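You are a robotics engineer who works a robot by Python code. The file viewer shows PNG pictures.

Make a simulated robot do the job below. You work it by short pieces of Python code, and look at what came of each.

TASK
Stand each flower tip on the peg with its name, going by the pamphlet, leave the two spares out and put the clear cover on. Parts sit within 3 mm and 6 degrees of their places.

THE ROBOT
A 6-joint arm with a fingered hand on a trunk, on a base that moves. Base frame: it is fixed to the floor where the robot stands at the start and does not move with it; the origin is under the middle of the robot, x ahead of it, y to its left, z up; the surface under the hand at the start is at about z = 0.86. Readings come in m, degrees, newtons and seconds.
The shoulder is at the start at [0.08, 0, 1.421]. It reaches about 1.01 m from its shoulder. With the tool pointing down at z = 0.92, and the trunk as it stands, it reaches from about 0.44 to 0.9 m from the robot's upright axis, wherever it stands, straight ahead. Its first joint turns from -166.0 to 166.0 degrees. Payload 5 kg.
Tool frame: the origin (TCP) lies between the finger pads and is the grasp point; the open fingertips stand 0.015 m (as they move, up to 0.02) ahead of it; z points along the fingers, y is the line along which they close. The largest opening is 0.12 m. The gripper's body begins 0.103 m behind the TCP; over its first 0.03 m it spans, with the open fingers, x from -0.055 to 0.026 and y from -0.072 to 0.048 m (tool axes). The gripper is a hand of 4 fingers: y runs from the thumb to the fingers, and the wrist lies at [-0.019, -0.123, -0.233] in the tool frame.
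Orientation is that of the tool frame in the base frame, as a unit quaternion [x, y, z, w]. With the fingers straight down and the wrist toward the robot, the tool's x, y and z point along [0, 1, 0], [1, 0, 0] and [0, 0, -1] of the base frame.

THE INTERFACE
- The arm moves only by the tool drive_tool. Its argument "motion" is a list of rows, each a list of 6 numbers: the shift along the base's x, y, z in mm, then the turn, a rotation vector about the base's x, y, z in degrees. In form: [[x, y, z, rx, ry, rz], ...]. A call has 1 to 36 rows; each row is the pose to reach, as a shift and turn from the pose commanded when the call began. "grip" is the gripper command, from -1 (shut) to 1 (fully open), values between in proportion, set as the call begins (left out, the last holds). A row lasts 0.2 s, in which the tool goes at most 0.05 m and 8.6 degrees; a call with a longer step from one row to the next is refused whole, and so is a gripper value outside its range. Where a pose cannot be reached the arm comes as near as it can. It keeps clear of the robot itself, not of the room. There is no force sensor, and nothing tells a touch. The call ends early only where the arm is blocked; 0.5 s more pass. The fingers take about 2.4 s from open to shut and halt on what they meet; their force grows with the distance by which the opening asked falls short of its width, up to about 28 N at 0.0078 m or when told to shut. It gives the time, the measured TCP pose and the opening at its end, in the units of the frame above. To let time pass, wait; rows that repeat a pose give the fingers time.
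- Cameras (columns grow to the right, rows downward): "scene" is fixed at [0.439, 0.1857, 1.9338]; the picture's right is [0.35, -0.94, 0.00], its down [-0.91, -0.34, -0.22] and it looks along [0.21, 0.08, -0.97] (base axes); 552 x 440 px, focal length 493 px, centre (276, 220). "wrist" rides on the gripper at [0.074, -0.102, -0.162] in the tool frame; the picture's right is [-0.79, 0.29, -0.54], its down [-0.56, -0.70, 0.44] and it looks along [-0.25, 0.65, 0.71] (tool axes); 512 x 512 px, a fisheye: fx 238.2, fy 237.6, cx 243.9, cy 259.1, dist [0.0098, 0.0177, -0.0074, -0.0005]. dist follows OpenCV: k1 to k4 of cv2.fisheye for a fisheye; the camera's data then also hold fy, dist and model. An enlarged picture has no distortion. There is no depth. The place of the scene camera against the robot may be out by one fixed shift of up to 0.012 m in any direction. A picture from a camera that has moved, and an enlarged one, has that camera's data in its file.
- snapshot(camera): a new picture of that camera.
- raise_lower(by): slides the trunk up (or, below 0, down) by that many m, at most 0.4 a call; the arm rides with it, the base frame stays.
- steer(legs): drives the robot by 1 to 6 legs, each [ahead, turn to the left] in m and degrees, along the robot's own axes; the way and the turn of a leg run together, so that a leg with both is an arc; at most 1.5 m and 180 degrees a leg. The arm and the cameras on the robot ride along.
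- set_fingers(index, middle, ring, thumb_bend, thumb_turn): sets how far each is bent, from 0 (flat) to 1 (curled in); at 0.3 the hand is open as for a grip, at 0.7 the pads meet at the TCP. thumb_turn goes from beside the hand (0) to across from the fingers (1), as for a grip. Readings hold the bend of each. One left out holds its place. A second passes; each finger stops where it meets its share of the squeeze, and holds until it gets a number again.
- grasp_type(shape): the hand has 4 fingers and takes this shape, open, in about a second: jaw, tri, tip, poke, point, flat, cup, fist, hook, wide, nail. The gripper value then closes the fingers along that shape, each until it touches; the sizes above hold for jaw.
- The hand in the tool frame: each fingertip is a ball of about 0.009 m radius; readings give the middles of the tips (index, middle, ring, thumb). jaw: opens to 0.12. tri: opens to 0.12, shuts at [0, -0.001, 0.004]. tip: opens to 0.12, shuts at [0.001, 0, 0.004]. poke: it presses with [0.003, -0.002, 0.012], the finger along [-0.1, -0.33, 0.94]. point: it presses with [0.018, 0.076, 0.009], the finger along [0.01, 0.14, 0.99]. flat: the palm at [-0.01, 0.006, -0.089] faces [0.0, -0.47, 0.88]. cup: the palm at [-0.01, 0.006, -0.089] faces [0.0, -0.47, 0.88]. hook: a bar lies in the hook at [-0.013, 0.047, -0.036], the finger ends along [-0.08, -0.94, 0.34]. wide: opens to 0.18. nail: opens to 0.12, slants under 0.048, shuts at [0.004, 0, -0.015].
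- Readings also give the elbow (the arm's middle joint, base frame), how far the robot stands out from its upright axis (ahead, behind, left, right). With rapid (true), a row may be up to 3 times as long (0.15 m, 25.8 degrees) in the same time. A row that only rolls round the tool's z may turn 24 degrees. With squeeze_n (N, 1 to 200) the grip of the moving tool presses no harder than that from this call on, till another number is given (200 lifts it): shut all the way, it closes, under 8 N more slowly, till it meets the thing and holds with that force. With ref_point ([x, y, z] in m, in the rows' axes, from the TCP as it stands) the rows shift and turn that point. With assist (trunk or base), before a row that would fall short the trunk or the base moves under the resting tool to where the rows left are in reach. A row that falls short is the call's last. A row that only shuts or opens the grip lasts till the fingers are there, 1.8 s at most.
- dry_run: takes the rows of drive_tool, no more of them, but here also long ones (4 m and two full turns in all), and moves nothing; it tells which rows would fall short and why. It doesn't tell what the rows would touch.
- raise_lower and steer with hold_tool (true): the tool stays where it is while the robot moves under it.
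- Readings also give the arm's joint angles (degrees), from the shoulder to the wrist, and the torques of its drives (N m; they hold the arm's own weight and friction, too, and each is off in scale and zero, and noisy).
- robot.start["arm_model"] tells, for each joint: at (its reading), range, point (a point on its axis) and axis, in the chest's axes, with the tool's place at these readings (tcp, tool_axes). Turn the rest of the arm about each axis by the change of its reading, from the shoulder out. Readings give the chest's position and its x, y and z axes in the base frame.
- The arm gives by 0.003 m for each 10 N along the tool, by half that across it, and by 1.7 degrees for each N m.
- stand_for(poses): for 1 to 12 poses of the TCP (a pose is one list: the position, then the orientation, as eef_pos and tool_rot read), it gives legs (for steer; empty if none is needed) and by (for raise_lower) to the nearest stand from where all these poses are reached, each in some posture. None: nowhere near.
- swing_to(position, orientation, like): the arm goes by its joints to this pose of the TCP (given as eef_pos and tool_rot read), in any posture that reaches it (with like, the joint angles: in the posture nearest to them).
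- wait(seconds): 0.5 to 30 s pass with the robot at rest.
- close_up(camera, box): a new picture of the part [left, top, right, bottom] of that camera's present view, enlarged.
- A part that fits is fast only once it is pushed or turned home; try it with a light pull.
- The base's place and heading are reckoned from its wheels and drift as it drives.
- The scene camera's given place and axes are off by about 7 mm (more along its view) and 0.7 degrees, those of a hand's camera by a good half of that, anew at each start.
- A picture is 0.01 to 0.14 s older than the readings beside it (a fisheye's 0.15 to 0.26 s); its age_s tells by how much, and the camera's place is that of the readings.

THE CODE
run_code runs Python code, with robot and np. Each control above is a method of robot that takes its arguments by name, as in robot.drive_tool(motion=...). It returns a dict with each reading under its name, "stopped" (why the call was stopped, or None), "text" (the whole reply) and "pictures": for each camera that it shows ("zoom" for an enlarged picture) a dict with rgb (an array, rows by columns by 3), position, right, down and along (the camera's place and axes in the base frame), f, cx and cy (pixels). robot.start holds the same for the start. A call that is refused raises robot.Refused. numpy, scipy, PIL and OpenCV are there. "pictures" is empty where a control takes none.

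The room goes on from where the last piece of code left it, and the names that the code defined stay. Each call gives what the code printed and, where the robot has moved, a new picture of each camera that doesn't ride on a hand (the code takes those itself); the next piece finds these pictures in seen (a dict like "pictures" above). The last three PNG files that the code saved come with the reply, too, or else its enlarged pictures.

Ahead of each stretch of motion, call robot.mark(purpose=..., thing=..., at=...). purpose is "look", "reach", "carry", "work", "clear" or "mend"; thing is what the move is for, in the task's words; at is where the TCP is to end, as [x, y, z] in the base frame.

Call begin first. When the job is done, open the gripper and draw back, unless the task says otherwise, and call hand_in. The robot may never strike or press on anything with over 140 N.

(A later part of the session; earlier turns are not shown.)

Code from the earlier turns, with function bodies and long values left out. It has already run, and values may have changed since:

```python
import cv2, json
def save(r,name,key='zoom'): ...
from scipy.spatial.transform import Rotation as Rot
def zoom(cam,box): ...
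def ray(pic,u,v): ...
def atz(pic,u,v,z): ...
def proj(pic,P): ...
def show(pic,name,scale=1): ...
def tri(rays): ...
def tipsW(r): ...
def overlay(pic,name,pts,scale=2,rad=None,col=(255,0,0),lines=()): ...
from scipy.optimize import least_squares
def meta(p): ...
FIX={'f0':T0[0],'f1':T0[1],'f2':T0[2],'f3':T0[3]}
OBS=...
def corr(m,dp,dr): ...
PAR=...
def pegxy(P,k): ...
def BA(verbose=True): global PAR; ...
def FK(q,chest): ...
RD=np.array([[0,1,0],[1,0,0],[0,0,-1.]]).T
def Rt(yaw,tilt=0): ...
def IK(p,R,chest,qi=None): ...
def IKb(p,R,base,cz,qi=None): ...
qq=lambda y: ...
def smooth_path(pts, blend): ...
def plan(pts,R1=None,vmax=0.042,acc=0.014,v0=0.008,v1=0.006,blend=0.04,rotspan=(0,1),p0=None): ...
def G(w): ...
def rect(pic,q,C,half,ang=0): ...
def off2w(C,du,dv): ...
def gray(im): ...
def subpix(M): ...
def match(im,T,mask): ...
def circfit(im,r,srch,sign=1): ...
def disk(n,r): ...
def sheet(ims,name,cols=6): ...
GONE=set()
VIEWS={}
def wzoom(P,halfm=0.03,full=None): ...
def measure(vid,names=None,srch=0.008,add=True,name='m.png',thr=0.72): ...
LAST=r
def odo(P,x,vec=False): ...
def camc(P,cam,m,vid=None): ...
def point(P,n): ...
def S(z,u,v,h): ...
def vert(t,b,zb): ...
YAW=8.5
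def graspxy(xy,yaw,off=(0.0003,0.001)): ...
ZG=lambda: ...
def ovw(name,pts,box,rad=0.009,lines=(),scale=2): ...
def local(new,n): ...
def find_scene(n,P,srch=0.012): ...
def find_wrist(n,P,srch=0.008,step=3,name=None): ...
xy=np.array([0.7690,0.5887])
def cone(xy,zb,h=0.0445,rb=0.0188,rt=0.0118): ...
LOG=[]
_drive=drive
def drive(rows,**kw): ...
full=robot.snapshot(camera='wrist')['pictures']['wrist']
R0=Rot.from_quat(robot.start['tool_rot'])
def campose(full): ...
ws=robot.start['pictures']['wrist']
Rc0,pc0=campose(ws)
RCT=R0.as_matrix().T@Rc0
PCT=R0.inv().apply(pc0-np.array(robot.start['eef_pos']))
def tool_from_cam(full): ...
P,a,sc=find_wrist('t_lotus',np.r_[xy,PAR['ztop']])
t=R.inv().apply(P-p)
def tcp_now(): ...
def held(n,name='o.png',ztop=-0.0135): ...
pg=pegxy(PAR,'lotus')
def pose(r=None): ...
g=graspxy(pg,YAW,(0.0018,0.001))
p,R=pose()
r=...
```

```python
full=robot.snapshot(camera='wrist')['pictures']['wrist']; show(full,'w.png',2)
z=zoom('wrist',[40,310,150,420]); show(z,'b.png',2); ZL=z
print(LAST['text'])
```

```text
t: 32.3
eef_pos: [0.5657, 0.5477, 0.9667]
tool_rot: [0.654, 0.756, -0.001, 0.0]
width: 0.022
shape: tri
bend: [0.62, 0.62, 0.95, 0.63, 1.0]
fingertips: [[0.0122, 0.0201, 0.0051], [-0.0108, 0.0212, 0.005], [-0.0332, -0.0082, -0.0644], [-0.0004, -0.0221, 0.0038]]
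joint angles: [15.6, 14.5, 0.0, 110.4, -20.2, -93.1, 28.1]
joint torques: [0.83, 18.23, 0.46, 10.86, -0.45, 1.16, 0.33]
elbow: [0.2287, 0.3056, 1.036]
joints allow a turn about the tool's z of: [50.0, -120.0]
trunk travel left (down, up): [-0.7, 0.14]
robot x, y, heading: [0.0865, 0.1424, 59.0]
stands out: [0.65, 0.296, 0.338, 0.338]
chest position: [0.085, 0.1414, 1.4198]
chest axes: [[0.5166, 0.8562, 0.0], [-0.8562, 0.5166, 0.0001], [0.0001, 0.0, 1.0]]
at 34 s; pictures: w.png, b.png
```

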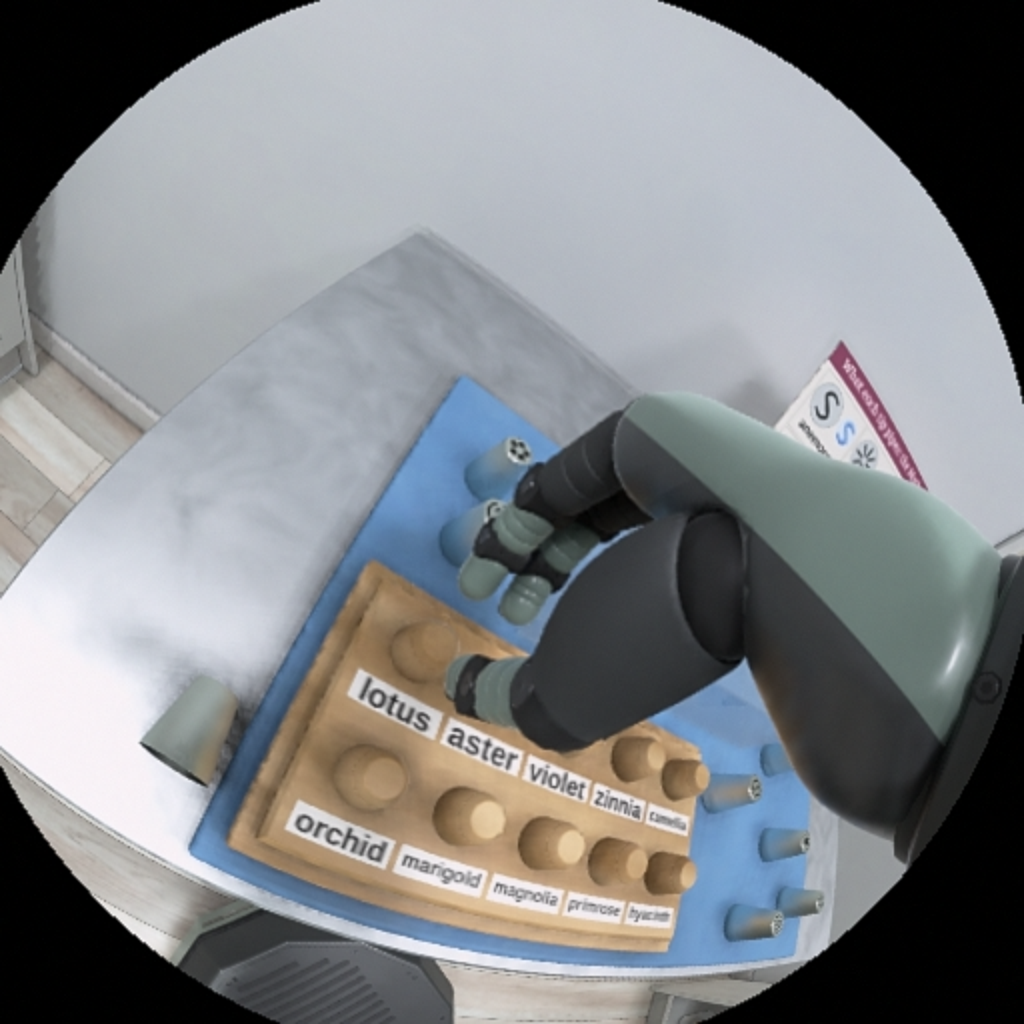

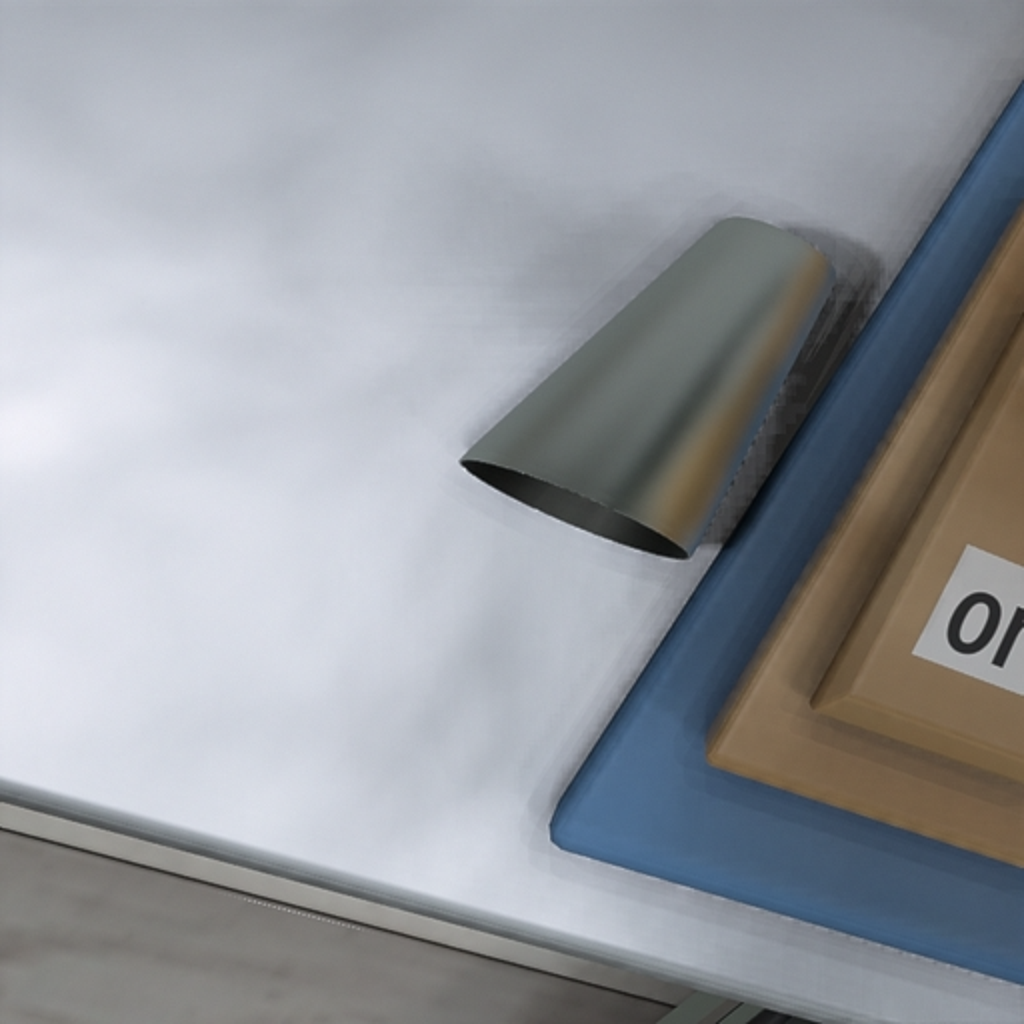

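```python
OBS[:]=[o for o in OBS if not(o[6]==6 and o[2]=='t_violet')]
new=measure(7,add=False,name=None)
for n in ('t_violet','t_camellia'):
    print(n,find_scene(n,point(PAR,n),0.006),point(PAR,n))
print(tcp_now()[0], meta(VIEWS[6])['position'],meta(VIEWS[7])['position'])
z=zoom('wrist',[62,328,132,398]); show(z,'b.png',2); ZL2=z
z=zoom('scene',[60,100,210,220]); show(z,'a.png',2)
```

```text
t_violet(2.5,0.1;0.97) L_lotus(0.7,0.1;0.97) L_aster(0.7,-0.5;0.97) L_zinnia(0.9,-1.5;0.97) L_camellia(0.9,-2.1;0.97) L_orchid(0.1,0.0;0.98) L_marigold(0.1,-0.5;0.95) L_magnolia(0.1,-1.1;0.96) L_primrose(0.2,-1.7;0.97) L_hyacinth(0.2,-2.3;0.97) p_lotus(0.7,0.3;0.68) p_zinnia(0.9,-2.0;0.77) p_camellia(1.6,-2.7;0.85) p_orchid(0.0,0.1;0.76) p_marigold(0.4,-0.7;0.82) p_magnolia(0.4,-1.5;0.83) p_primrose(0.6,-2.2;0.79) p_hyacinth(0.4,-3.0;0.80) 
t_violet (array([0.72453809, 0.57176173, 0.91737678]), 0, 0.9698225259780884) [0.72464304 0.57185029 0.91737678]
t_camellia (array([0.66272341, 0.55859567, 0.91737678]), 171, 0.4670412242412567) [0.65672341 0.55927344 0.91737678]
[0.56570441 0.54758886 0.96659948] [0.4544 0.6064 1.1287] [0.4544 0.6064 1.1287]
at 34 s; pictures: b.png, a.png
```

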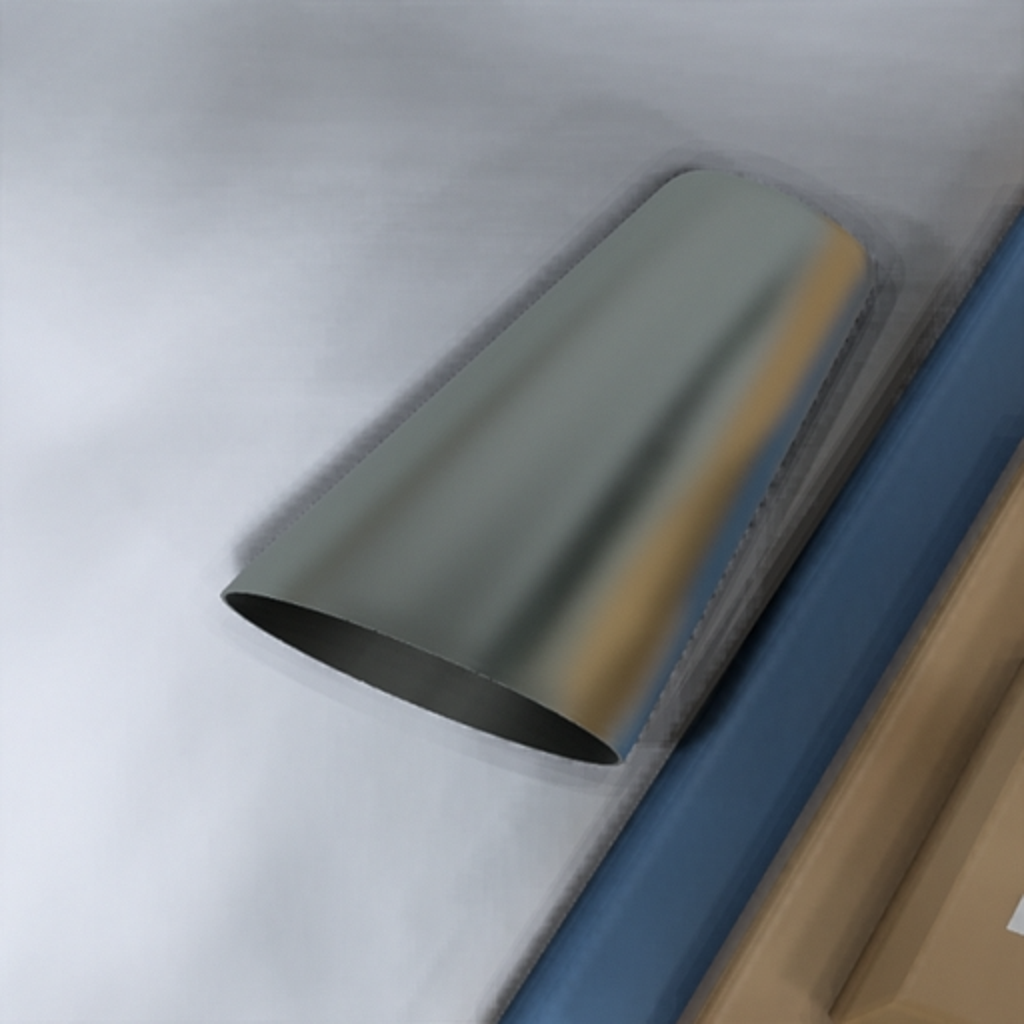

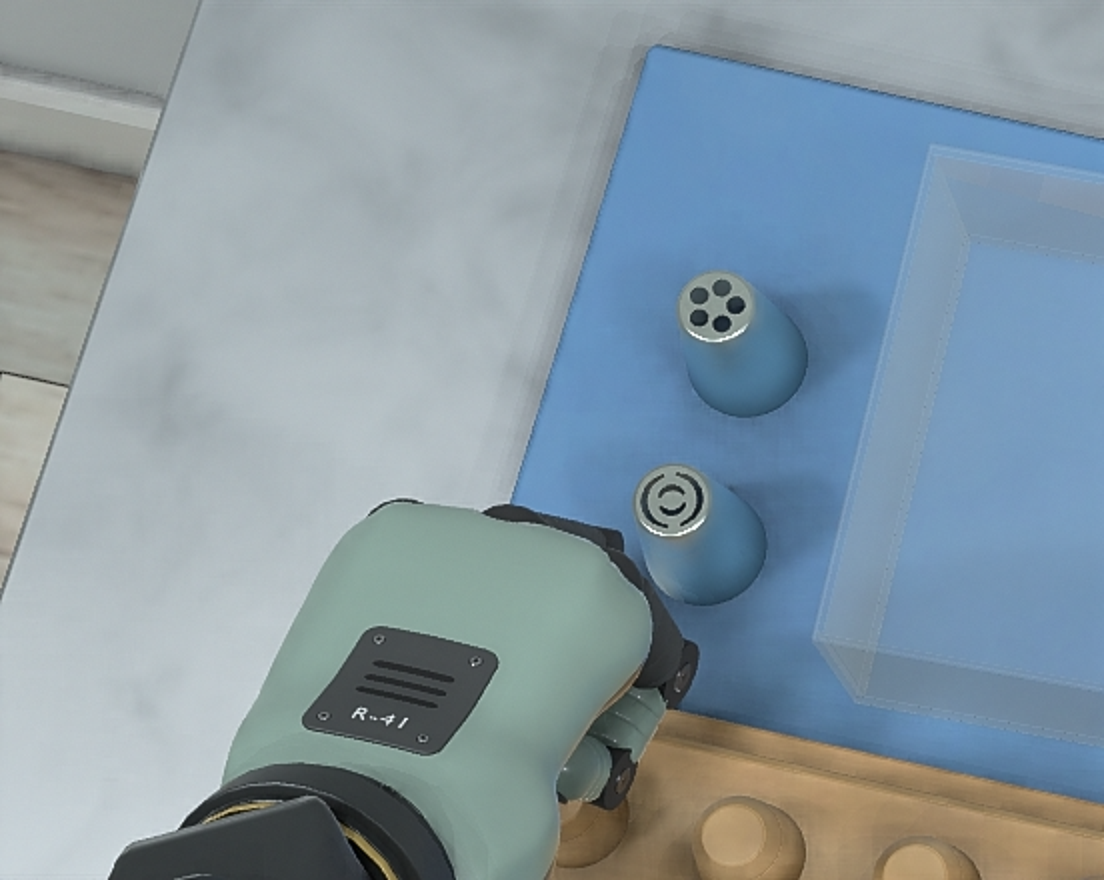

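```python
import inspect
src='''
def BA(verbose=True):
    global PAR
    for o in OBS:
        n=o[2]
        if n[:2]=='L_' and n not in PAR: PAR[n]=atz(o[1],o[3],o[4],0.885)[:2]
        if o[0]=='w' and 'v%s'%o[6] not in PAR: PAR['v%s'%o[6]]=np.zeros(6)
    keys=list(PAR); sz=np.cumsum([0]+[len(PAR[k]) for k in keys])
    un=lambda x:{k:x[sz[i]:sz[i+1]] for i,k in enumerate(keys)}
    groups={}
    for i,o in enumerate(OBS): groups.setdefault((o[0],o[6],tuple(o[1]['position']),tuple(o[1]['along'])),[]).append(i)
    NX=np.array([[(o[3]-o[1]['cx'])/o[1]['f'],(o[4]-o[1]['cy'])/o[1]['f']] for o in OBS]); F=np.array([o[1]['f'] for o in OBS]); SG=np.array([o[5] for o in OBS])
    names=sorted({o[2] for o in OBS}); ni=np.array([names.index(o[2]) for o in OBS])
    def res(x,raw=False):
        P=un(x); E=np.zeros((len(OBS),2)); PT=np.array([point(P,n) for n in names])[ni]
        for g,idx in groups.items():
            o=OBS[idx[0]]; q=camc(P,o[0],o[1],o[6] if o[2] not in FIX else o[6]); D=PT[idx]-q['position']; zz=D@q['along']
            E[idx]=(np.c_[D@q['right']/zz,D@q['down']/zz]-NX[idx])*F[idx,None]
        if raw: return E
        r=[(E/SG[:,None]).ravel(),P['s_p']/0.009,P['s_r']/np.radians(0.5),P['w_p']/0.004,P['w_r']/np.radians(0.35),(P['zmat']-0.868)/0.01]
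        for k in keys:
            if k[0]=='v': r+= [P[k][:3]/0.0013,P[k][3:]/np.radians(0.12)]
        for (mm,u,v,pt,sg) in HANDOBS:
            q=corr(mm,P['w_p'],P['w_r']); r.append((proj(q,pt)[0]-[u,v])/sg)
        return np.concatenate(r)
    s=least_squares(res,np.concatenate([PAR[k] for k in keys]),x_scale=0.001,loss='soft_l1',f_scale=2.5,max_nfev=12)
    PAR=un(s.x); sd=un(np.sqrt(np.diag(np.linalg.inv(s.jac.T@s.jac)))); E=res(s.x,True)
    if verbose:
        print('cost',round(s.cost,1),'n',len(OBS))
        for k in keys:
            if k[:2]!='L_': print(k,np.round(PAR[k],4),np.round(sd[k]*1000,1))
        for o,e in zip(OBS,E):
            if np.linalg.norm(e)>2.5*o[5]: print('  out',o[0],o[6],o[2],e.round(1))
    return sd
'''
exec(src)
# fingertip sightings are relative to the hand, so they are free of the pose noise
HANDOBS=[(o[1],o[3],o[4],FIX[o[2]],4.0) for o in OBS if o[0]=='w' and o[2] in FIX]
OBS[:]=[o for o in OBS if not(o[0]=='w' and o[2] in FIX)]
OBS[:]=[(o[0],o[1],o[2],o[3],o[4],o[5]*(1.6 if o[2] in FIX else 1),o[6]) for o in OBS]
sd=BA()
print(find_scene('t_camellia',point(PAR,'t_camellia')+[0.006,0,0],0.012))
```

```text
cost 38.3 n 140
s_p [-0.0068  0.0048 -0.0086] [3.  2.5 4. ]
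s_r [-0.0008  0.0072 -0.0124] [1.8 2.2 3.8]
w_p [-0.001  -0.0058  0.0085] [0.7 0.7 1.6]
w_r [-0.004  -0.0054  0.002 ] [2.4 2.2 2.8]
ztop [0.9188] [1.5]
zmat [0.8746] [1.7]
zpeg [0.9243] [1.5]
zlab [0.9001] [1.5]
board [0.5491 0.4399 0.1479 0.07   0.0541] [1.4 1.3 3.8 0.3 0.2]
xy_lotus [0.7848 0.6145] [1.4 0.8]
xy_violet [0.7243 0.572 ] [1.3 0.8]
xy_camellia [0.6565 0.5594] [1.3 0.9]
xy_magnolia [0.8567 0.139 ] [2.5 2.2]
xy_anemone [0.7863 0.1689] [2.2 2. ]
xy_zinnia [0.8279 0.0731] [2.6 2.4]
xy_jasmine [0.7013 0.152 ] [2.2 2.1]
xy_primrose [0.6256 0.2495] [1.8 1.8]
xy_marigold [0.6113 0.1282] [2.2 2.2]
xy_hyacinth [0.5227 0.1625] [2.1 2.2]
xy_aster [0.5603 0.0629] [2.4 2.6]
xy_orchid [0.734  0.0914] [2.4 2.3]
v0 [ 0.0005 -0.0003 -0.0003  0.002   0.0004 -0.0001] [1.  0.9 1.  1.6 1.6 1.4]
v1 [ 0.0001  0.0003 -0.0002 -0.002   0.0004 -0.0004] [0.9 0.9 0.8 1.6 1.5 1.4]
odo [-0.0018  0.0016  0.0024] [1.4 1.3 2.1]
v2 [-0.0008 -0.0007  0.0002 -0.0005  0.0006  0.0005] [0.8 0.7 0.7 1.5 1.5 1.4]
v3 [ 0.0011 -0.0002 -0.0009  0.0003 -0.0001 -0.0012] [0.9 0.9 0.9 2.  2.  1.9]
v5 [-0.0005 -0.0002  0.0005 -0.0004  0.0001  0.0009] [0.8 1.  0.9 2.  2.  2.1]
v6 [-0.      0.0012  0.0018 -0.0002 -0.002   0.0006] [0.9 0.9 0.8 1.6 1.6 1.5]
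(array([0.66367076, 0.55901682, 0.91879498]), 357, 0.969983696937561)
at 34 s; pictures: 197_zoom.png
```

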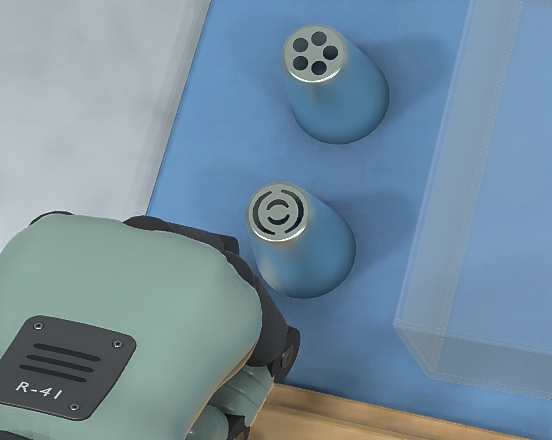

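```python
zm=PAR['zmat'][0]; zt_=PAR['ztop'][0]
print('base dia',np.linalg.norm(S('C',117,623,zm)-S('C',326,623,zm)),np.linalg.norm(S('C',221,518,zm)-S('C',221,730,zm)),'top dia',np.linalg.norm(S('C',168,605,zt_-0.001)-S('C',303,605,zt_-0.001)))
print('peg base',np.linalg.norm(S('B',537,712,PAR['zlab'][0])-S('B',718,712,PAR['zlab'][0])))
qL=camc(PAR,'w',meta(ZL2),6)
def lying(x,y,yaw,zt,rb,rt,h):
    al=np.arctan((rb-rt)/h); ax=np.array([np.cos(yaw)*np.cos(al),np.sin(yaw)*np.cos(al),-np.sin(al)]); B=np.array([x,y,zt+rb*np.cos(al)]); return B,ax
def circ(C,ax,r,n=200):
    a=np.cross(ax,[0,0,1.]) if abs(ax[2])<0.9 else np.cross(ax,[1.,0,0]); a/=np.linalg.norm(a); b=np.cross(ax,a); t=np.linspace(0,2*np.pi,n); return C+r*(np.outer(np.cos(t),a)+np.outer(np.sin(t),b))
def sdist(poly,pts): return np.array([cv2.pointPolygonTest(poly.astype(np.float32).reshape(-1,1,2),(float(a),float(b)),True) for a,b in pts])
rim=np.array([(222,596),(622,763),(300,602),(400,637),(490,676),(570,720),(300,655),(400,703),(500,742),(570,761)])/2
sil=np.array([(260,557),(400,428),(550,291),(660,190),(660,697),(740,535),(830,348),(720,168),(770,183),(820,213)])/2
def f(v):
    x,y,yaw,zt,rt,h=v; rb=0.0189; B,ax=lying(x,y,yaw,zt,rb,rt,h); c1=proj(qL,circ(B,ax,rb)); c2=proj(qL,circ(B+ax*(h-0.0006),ax,rt))
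    hull=cv2.convexHull(np.r_[c1,c2].astype(np.float32))[:,0]
    return np.r_[sdist(c1,rim),sdist(hull,sil)]
s_=least_squares(f,[0.478,0.615,0.1,0.869,0.012,0.045],diff_step=None,x_scale=[.001,.001,.02,.001,.001,.001],jac=lambda v:np.array([(f(v+np.eye(6)[i]*d)-f(v-np.eye(6)[i]*d))/(2*d) for i,d in enumerate([1e-4,1e-4,2e-3,1e-4,1e-4,1e-4])]).T)
print(s_.x.round(4),np.degrees(s_.x[2]),s_.fun.round(1)); LY=s_.x
B,ax=lying(*LY[:4],0.0189,*LY[4:]); q=dict(qL); q['rgb']=ZL2['rgb']; overlay(q,'b.png',[],lines=[circ(B,ax,0.0189),circ(B+ax*LY[5],ax,LY[4])])
```

```text
base dia 0.03734862380753019 0.037511596383079375 top dia 0.023165112321725374
peg base 0.03195045799850117
[0.4445 0.6179 0.0936 0.7783 0.     1.6594] 5.363532224035248 [-26.8 -28.5  -7.7 -10.3 -11.5 -10.9 -10.9 -10.3  -8.2  -7.2 -23.1 -13.4
  -2.7   5.  -23.   -7.9  10.4  20.2  43.9  54. ]
at 34 s; pictures: b.png
```

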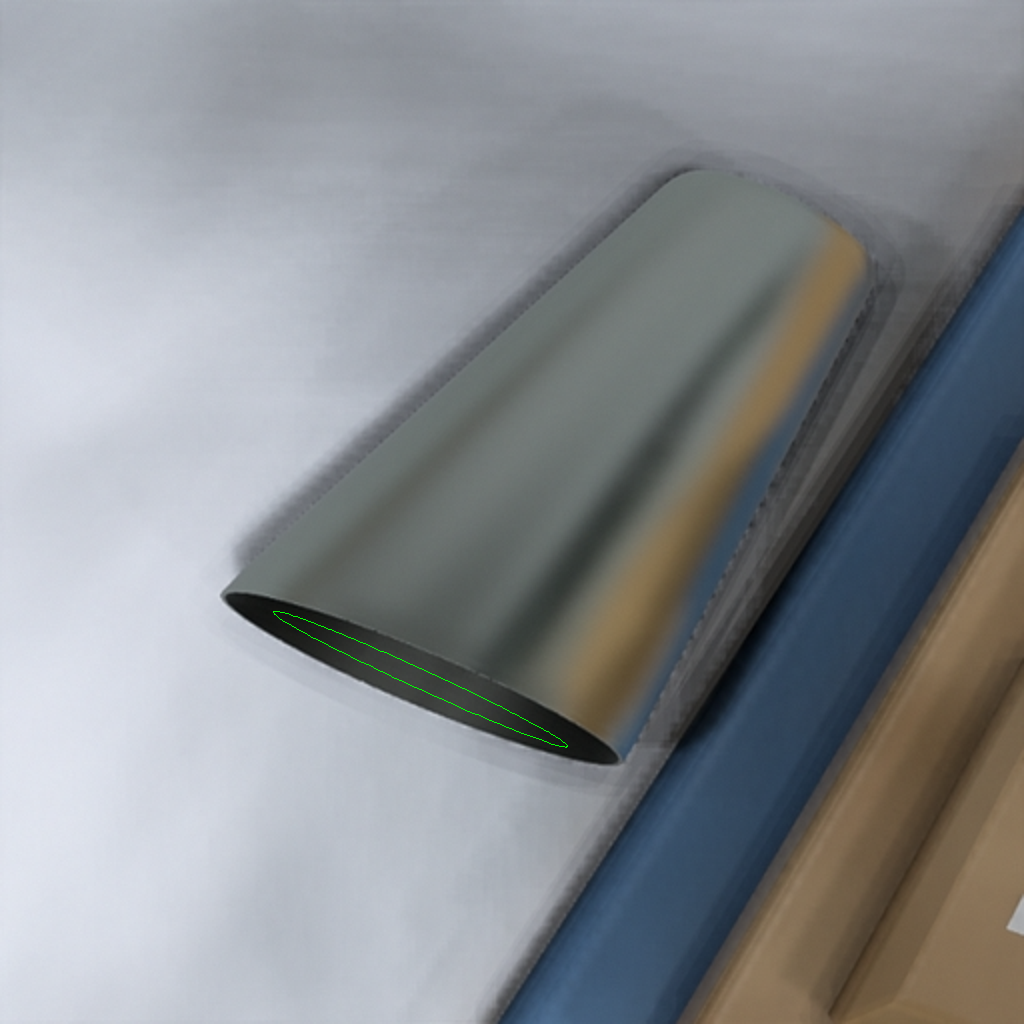

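```python
RB=0.0187
C0=atz(qL,211,340,0.889); C1=atz(qL,385,110,0.882); print(C0,C1)
def f(v):
    x,y,yaw,zt,rt,h=v; B,ax=lying(x,y,yaw,zt,RB,rt,h); c1=proj(qL,circ(B,ax,RB)); c2=proj(qL,circ(B+ax*(h-0.0006),ax,rt))
    hull=cv2.convexHull(np.r_[c1,c2].astype(np.float32))[:,0]
    return np.r_[sdist(c1,rim),sdist(hull,sil)]
v0=[C0[0],C0[1],np.arctan2(*(C1-C0)[[1,0]]),0.870,0.0116,0.044]
s_=least_squares(f,v0,x_scale=[.001,.001,.02,.001,.001,.001],bounds=([0,0,-1,0.85,0.009,0.035],[1,1,1,0.89,0.014,0.055]),jac=lambda v:np.array([(f(v+np.eye(6)[i]*d)-f(v-np.eye(6)[i]*d))/(2*d) for i,d in enumerate([1e-4,1e-4,2e-3,1e-4,1e-4,1e-4])]).T)
print(s_.x.round(4),np.degrees(s_.x[2]),s_.fun.round(1)); LY=s_.x
B,ax=lying(*LY[:4],RB,*LY[4:]); q=dict(qL); q['rgb']=ZL2['rgb']; overlay(q,'b.png',[],lines=[circ(B,ax,RB),circ(B+ax*LY[5],ax,LY[4])])
```

```text
[0.44985859 0.61537991 0.889     ] [0.49271129 0.62130379 0.882     ]
[0.4495 0.6151 0.1296 0.8647 0.0113 0.0453] 7.427497781620943 [ 1.5  0.6 -1.5 -0.8 -0.   1.7  0.9 -0.  -0.8 -0.4  0.2 -0.3 -0.3 -0.5
 -1.2 -0.6  1.2 -0.8 -0.7  1.4]
at 34 s; pictures: b.png
```

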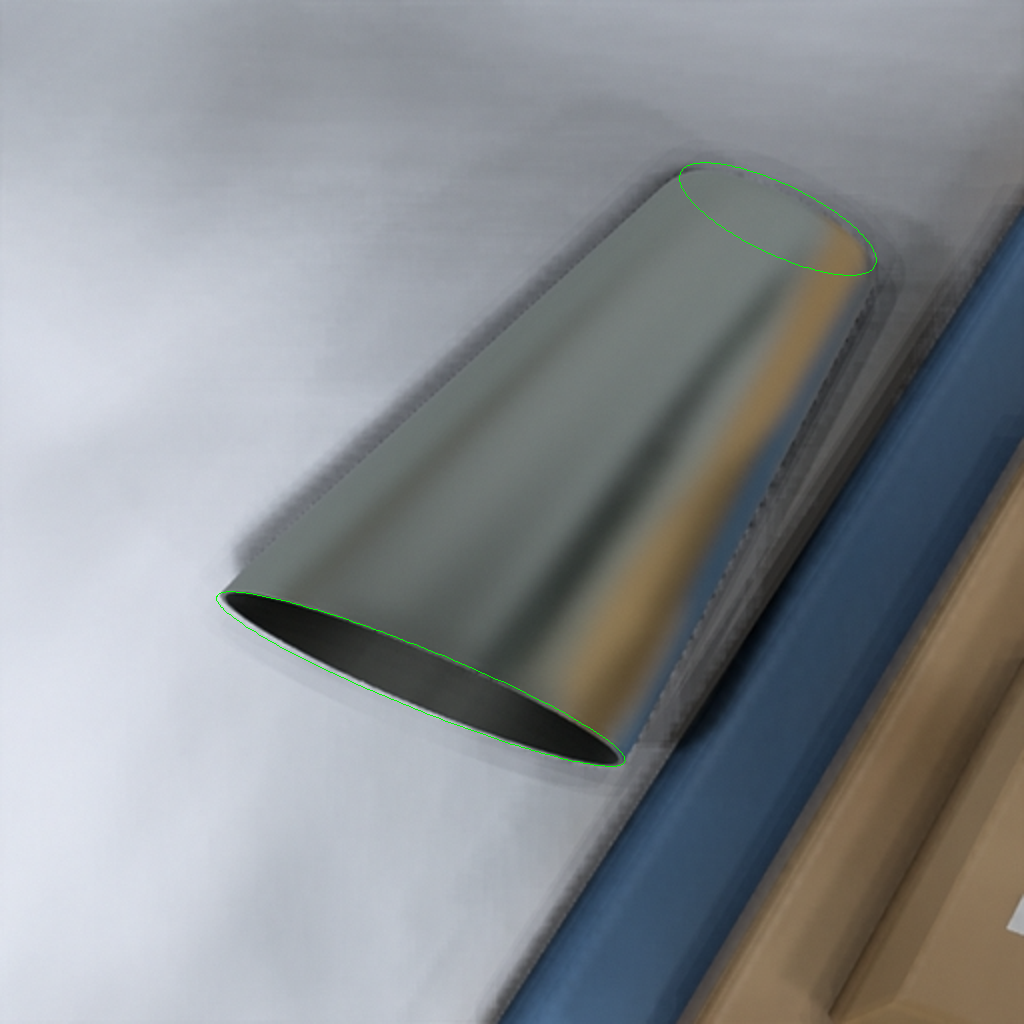

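```python
def tcp_view(vid):
    m=meta(VIEWS[vid]); q=corr(m,PAR['w_p'],PAR['w_r']); e=PAR['v%s'%vid]; q2=corr(q,e[:3],e[3:])
    R1=np.c_[q['right'],q['down'],q['along']]; R2=np.c_[q2['right'],q2['down'],q2['along']]; D=R2@R1.T
    Rc,pc=campose(VIEWS[vid]); Rm=Rot.from_matrix(Rc@RCT.T); p=pc-Rm.apply([0.074,-0.102,-0.162])
    return q2['position']+D@(p-q['position']),Rot.from_matrix(D)*Rm
def yawof(R): return np.degrees((R*Rot.from_matrix(RD).inv()).as_rotvec()).round(2)
p,R=tcp_view(6); print(p,yawof(R))
CMD=[p,R]
def pose(r=None): return CMD[0].copy(),CMD[1]
def drive(rows,**kw):
    b=LAST; r=_drive(rows,**kw); LOG.append((b,rows,r)); l=np.array(rows[-1])
    CMD[0]=CMD[0]+l[:3]/1000; CMD[1]=Rot.from_rotvec(np.radians(l[3:]))*CMD[1]
    print('   cmd',CMD[0].round(4),'read-cmd',((np.array(r['eef_pos'])-CMD[0])*1000).round(1)); return r
GONE.add('t_camellia')
OFF=(0.0007,0.001)
YV=42; g=graspxy(PAR['xy_violet'],YV,OFF); zg=PAR['ztop'][0]-0.018
robot.mark(purpose='reach',thing='violet tip',at=[*g,zg])
r=drive(plan([[*g,0.972],[*g,0.94]],Rt(YV),blend=0.025,rotspan=(0,0.75)),grip=G(0.046))
def rel(n,P=None,srch=0.006):
    # tip's top in the tool frame, from the wrist picture, with the height taken from the commanded pose
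    P=point(PAR,n) if P is None else np.array(P); pc,Rc=tcp_now(); dz=pc[2]-CMD[0][2]; Pn=P+(pc-CMD[0])
    Q,a,sc=find_wrist(n,Pn,srch); t=Rc.inv().apply(Q-pc); print('rel',n,(t*1000).round(1),'ang',a,'score',round(sc,2),'-> world',(Q-pc+CMD[0]).round(4)); return Q-pc+CMD[0],t,sc
Q,t,sc=rel('t_violet')
show(robot.snapshot(camera='wrist')['pictures']['wrist'],'w.png',2)
```

```text
[0.56595266 0.5468063  0.96449855] [0.   0.18 8.3 ]
rows 10 t 36.7 pos [0.7243, 0.5711, 0.9404] rot [-0.17  0.   41.99] w 0.0419 stopped None chest z 1.4198
   cmd [0.7241 0.5708 0.94  ] read-cmd [0.2 0.3 0.4]
rel t_violet [ 1.1 -1.2 21.2] ang 0 score 0.92 -> world [0.7225 0.5708 0.9188]
at 37 s; pictures: scene, w.png
```

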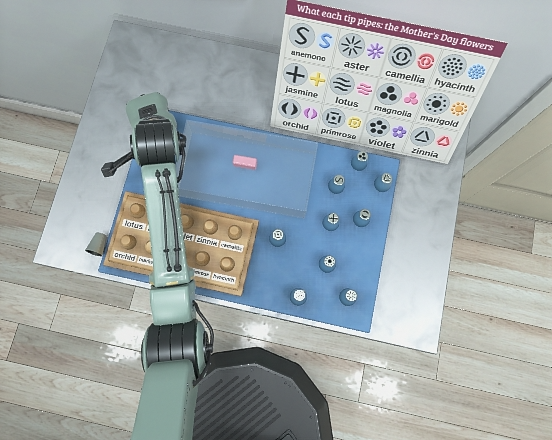

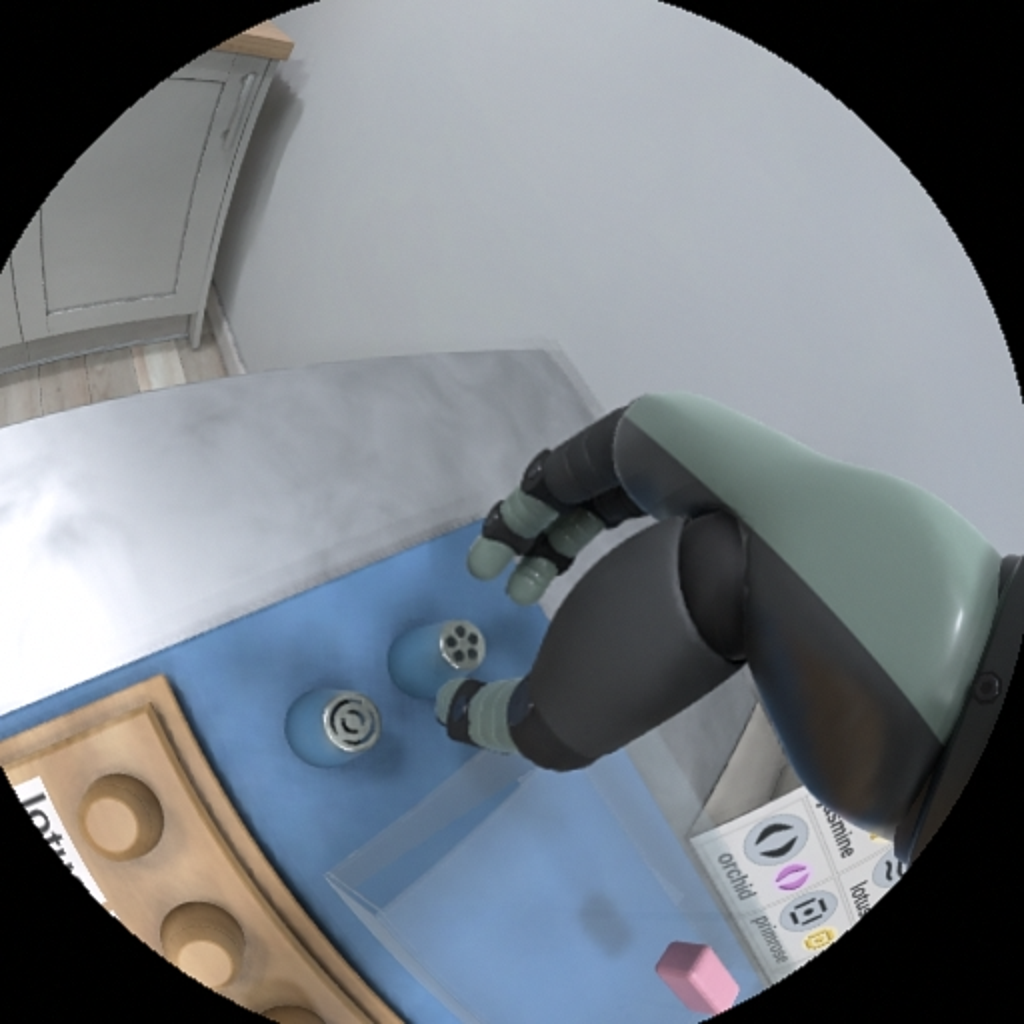

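```python
xy=(PAR['xy_violet']+Q[:2])/2; g=graspxy(xy,YV,OFF)
r=drive(plan([[*g,0.928],[*g,0.9005]],Rt(YV),blend=0.008,vmax=0.016,v1=0.005))
Q,t,sc=rel('t_violet'); print(r['fingertips'])
ovw('o.png',[],[195,255,325,385]);
```

```text
rows 4 t 37.8 pos [0.7223, 0.5714, 0.9012] rot [-0.17  0.   41.99] w 0.0419 stopped None chest z 1.4198
   cmd [0.7231 0.5702 0.9005] read-cmd [-0.8  1.2  0.7]
rel t_violet [  1.2   0.  -18.3] ang 144 score 0.91 -> world [0.7223 0.5711 0.9188]
[[0.0115, 0.0301, 0.0049], [-0.0113, 0.0317, 0.005], [-0.0332, -0.0082, -0.0644], [-0.0001, -0.0328, 0.0046]]
at 38 s; pictures: scene, o.png
```

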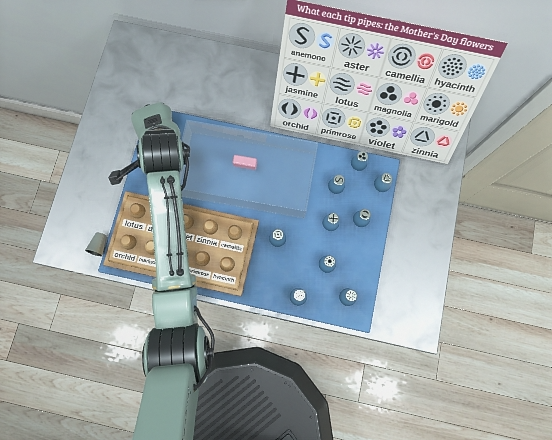

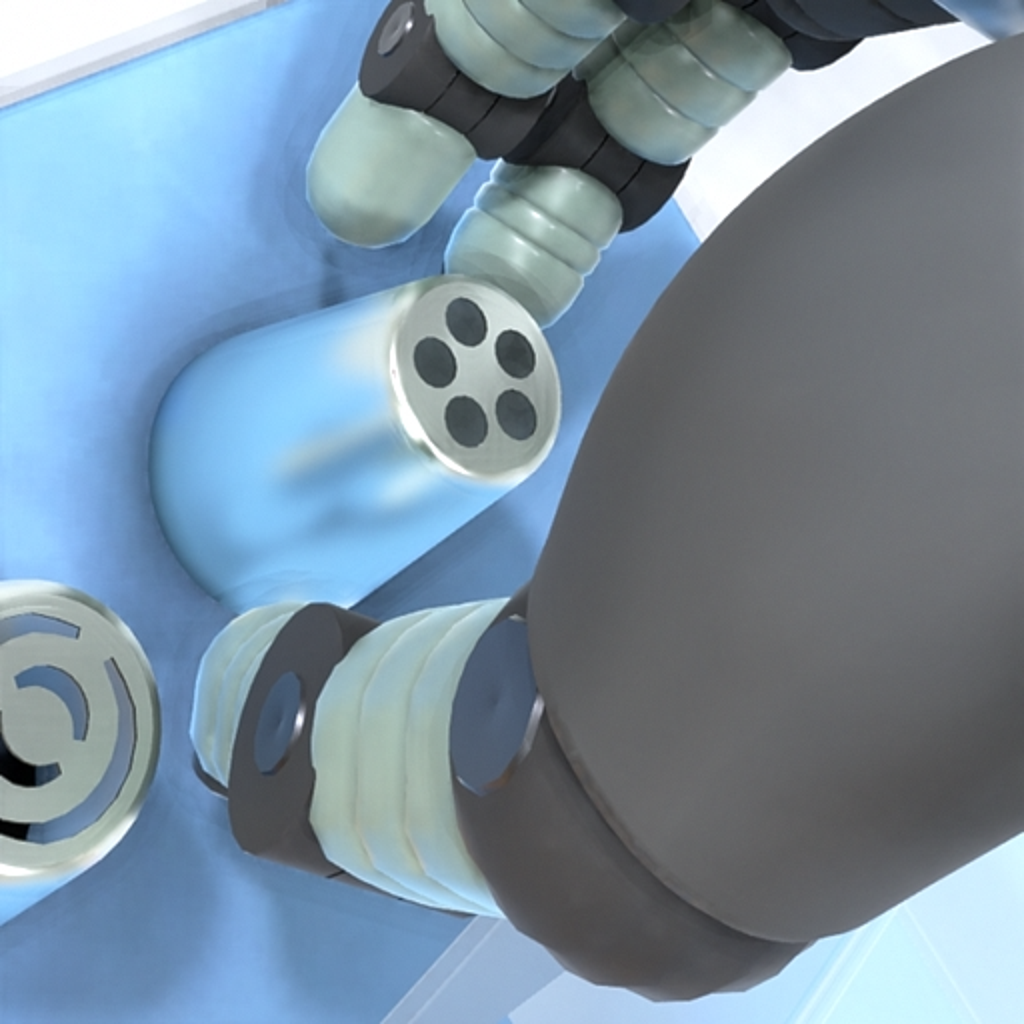

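```python
r=drive([[0]*6],grip=G(0.0228),squeeze_n=7); print(r['fingertips'],r['bend'])
Q,t,sc=rel('t_violet')
ovw('o.png',[],[195,255,325,385]);
```

```text
rows 1 t 39.3 pos [0.7222, 0.5713, 0.9017] rot [-0.08 -0.08 41.99] w 0.0229 stopped None chest z 1.4198
   cmd [0.7231 0.5702 0.9005] read-cmd [-0.9  1.1  1.2]
[[0.0109, 0.0197, 0.0046], [-0.0108, 0.0211, 0.0062], [-0.0325, -0.0075, -0.0711], [-0.0001, -0.0209, 0.0025]] [0.63, 0.62, 0.98, 0.62, 1.0]
rel t_violet [  0.2   0.8 -18.3] ang 141 score 0.87 -> world [0.7235 0.5709 0.9188]
at 39 s; pictures: scene, o.png
```

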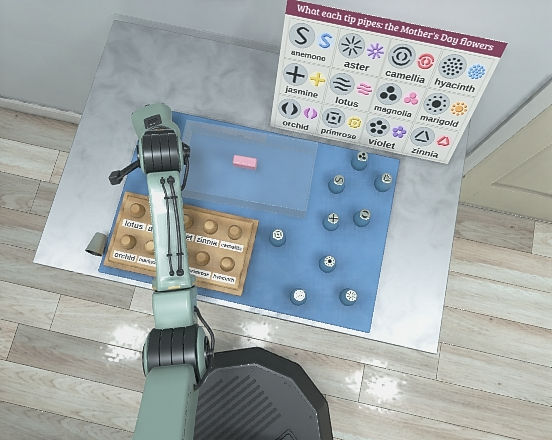

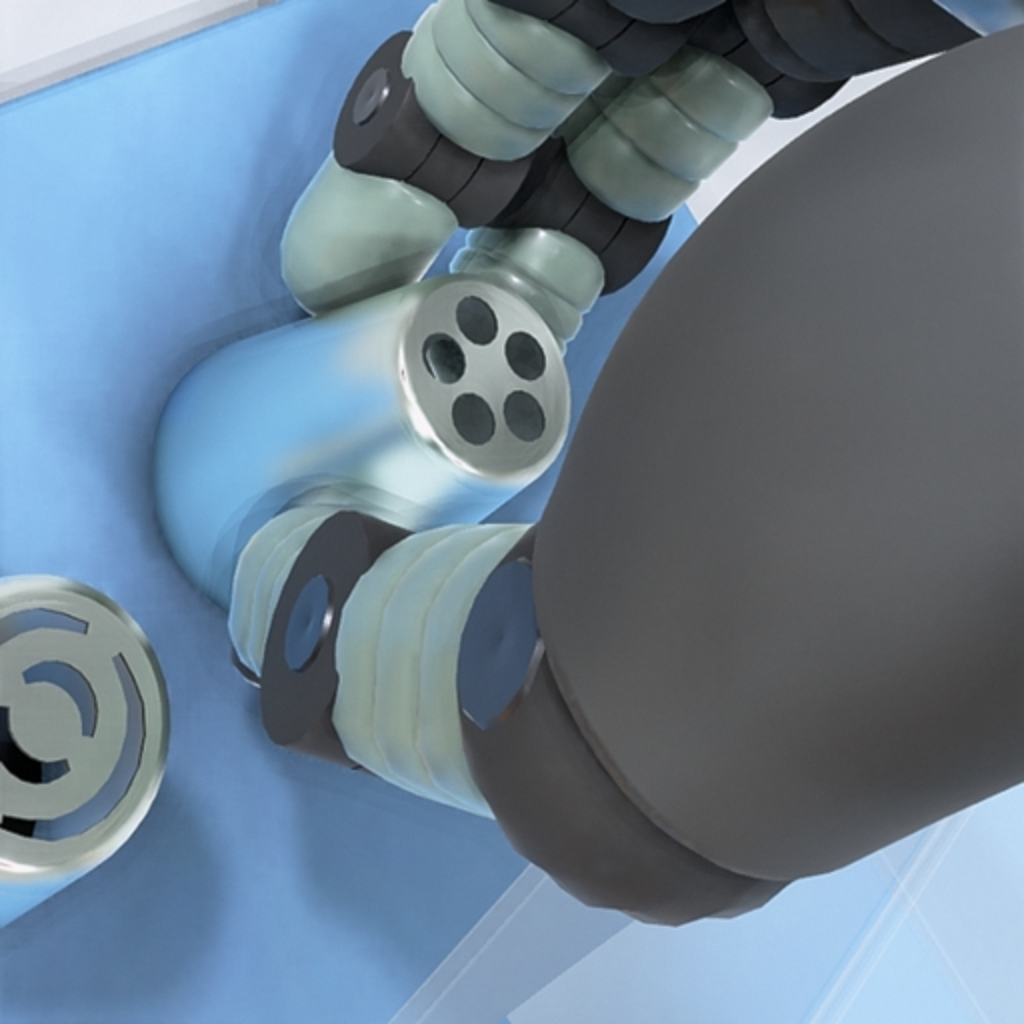

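```python
def heldpos(n,z0=-0.018,srch=0.007):
    p,R=tcp_now(); P=p+R.apply([0.001,0.0,z0]); Q,a,sc=find_wrist(n,P,srch,step=6); t=R.inv().apply(Q-p); return t,a,sc
t0,a,sc=heldpos('t_violet'); print((t0*1000).round(2),a,sc)
pg=pegxy(PAR,'violet'); robot.mark(purpose='carry',thing='violet tip',at=[*pg,0.927])
r=drive([[0,0,4,0,0,0],[0,0,10,0,0,0]]); print(r['fingertips'])
t,a,sc=heldpos('t_violet'); print(r['t'],(t*1000).round(2),a,sc); ovw('o1.png',[],[195,255,325,385])
for i in range(2):
    r=robot.wait(seconds=1.0); t,a,sc=heldpos('t_violet'); print(r['t'],r['width'],(t*1000).round(2),a,sc)
ovw('o2.png',[],[195,255,325,385]);
```

```text
[  0.03   0.99 -18.  ] 144 0.8309456706047058
rows 2 t 40.2 pos [0.7225, 0.57, 0.9116] rot [-0.17 -0.17 41.99] w 0.0243 stopped None chest z 1.4198
   cmd [0.7231 0.5702 0.9105] read-cmd [-0.6 -0.2  1.1]
[[0.0109, 0.0197, 0.0046], [-0.0104, 0.0209, 0.0046], [-0.0325, -0.0075, -0.0711], [0.0004, -0.0232, 0.0034]]
40.2 [  0.65   0.72 -18.  ] 72 0.8504168391227722
41.2 0.0229 [-1.0e-02  6.5e-01 -1.8e+01] 72 0.828365683555603
42.2 0.0233 [  0.02   0.53 -18.  ] 72 0.8282902836799622
at 42 s; pictures: scene, o1.png, o2.png
```

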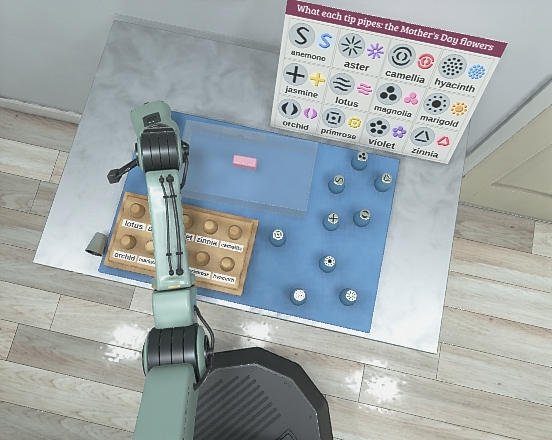

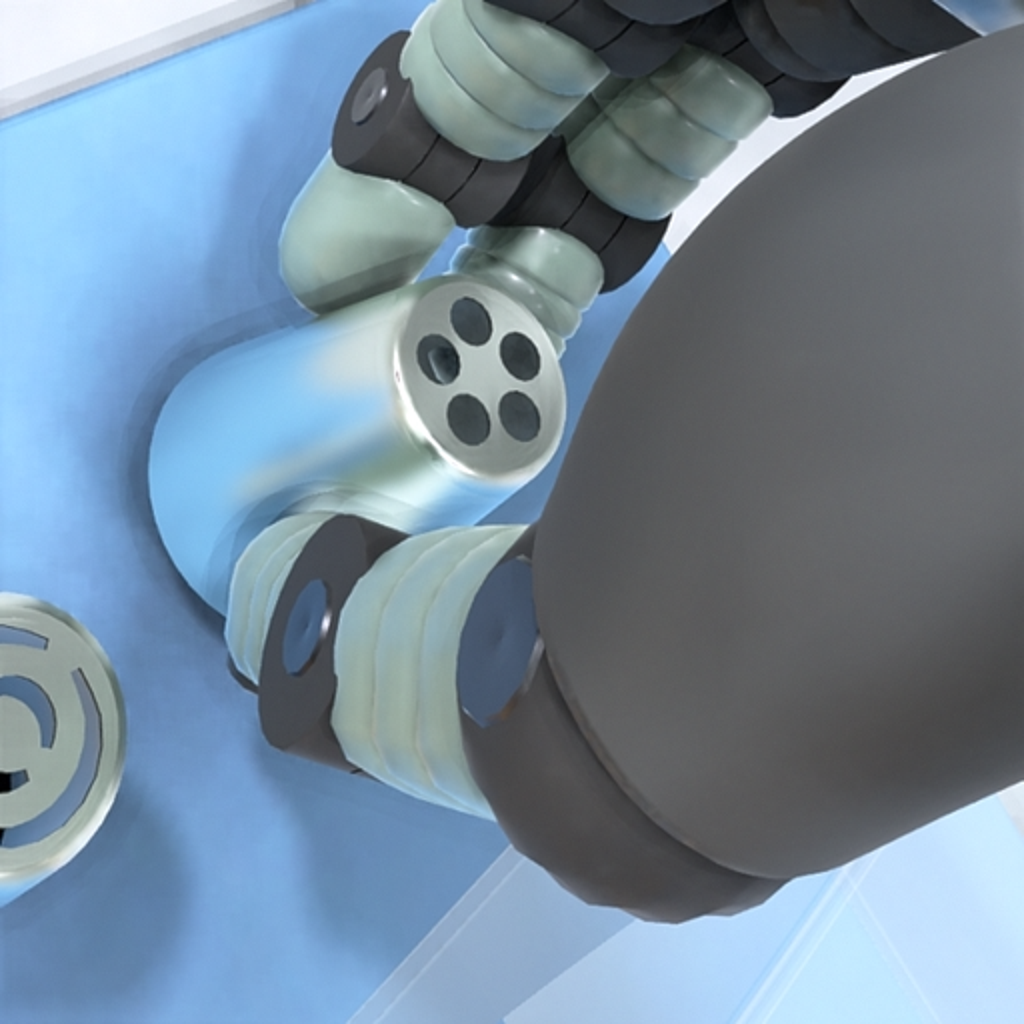

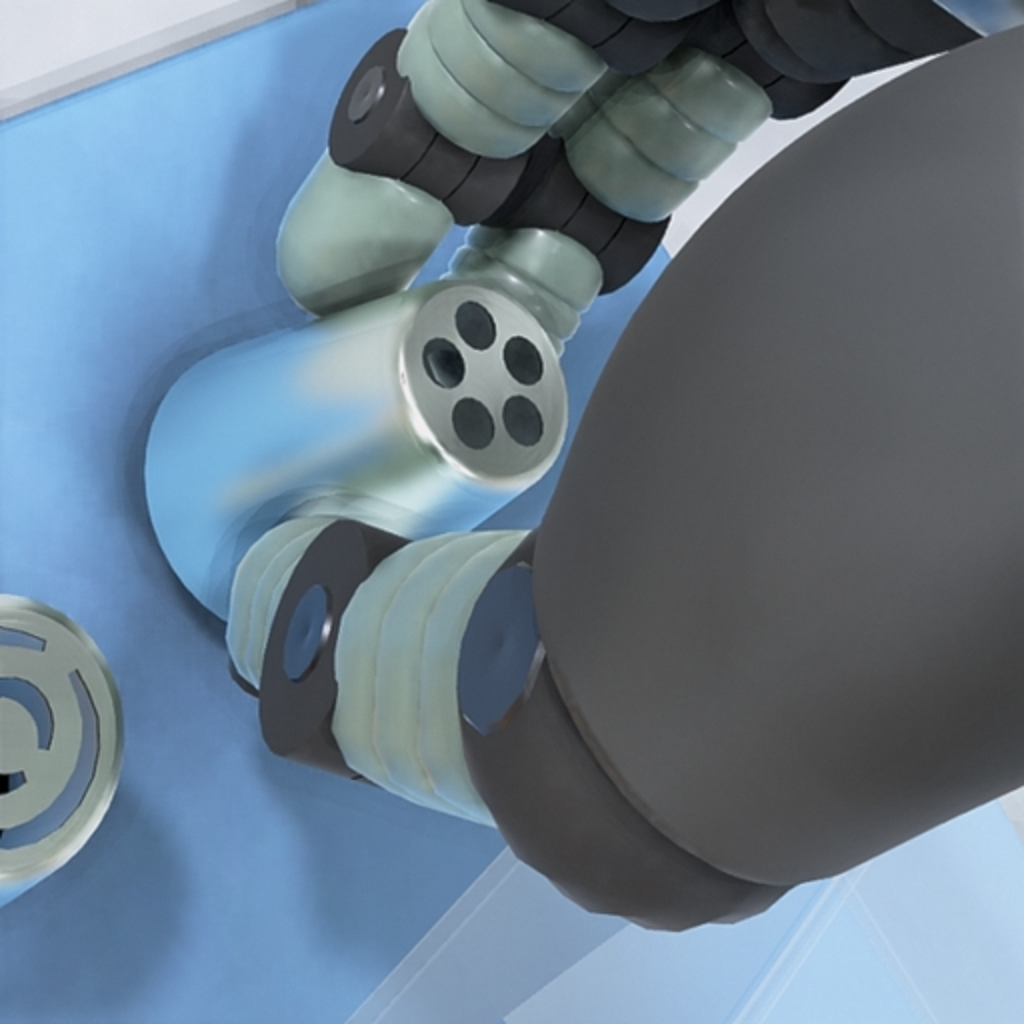

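```python
z=zoom('wrist',[215,200,345,330]); show(z,'b.png',2); zq=camc(PAR,'w',meta(z))
zo=zoom('wrist',[195,255,325,385]); qo=camc(PAR,'w',meta(zo))
def onplane_tool(q,u,v,x):
    p,R=tcp_now(); o,d=ray(q,u/2,v/2); o=R.inv().apply(o-p); d=R.inv().apply(d); return (o+d*(x-o[0])/d[0])
print('index DIP',onplane_tool(qo,371,94,0.0215).round(4),'thumb IP',onplane_tool(qo,307,632,0.0115).round(4),'thumb MCP',onplane_tool(qo,497,648,0.012).round(4))
for k in ('aster','violet','zinnia','camellia'):
    a=np.radians(10.88); n=np.array([np.cos(a),np.sin(a)]); print(k,((S('c2',137,552,PAR['zmat'][0])[:2]-pegxy(PAR,k))@n).round(4))
```

```text
index DIP [ 0.0215  0.0325 -0.0085] thumb IP [ 0.0115 -0.0351 -0.0195] thumb MCP [ 0.012  -0.043  -0.0535]
aster 0.0571
violet 0.0594
zinnia 0.0617
camellia 0.064
at 42 s; pictures: b.png
```

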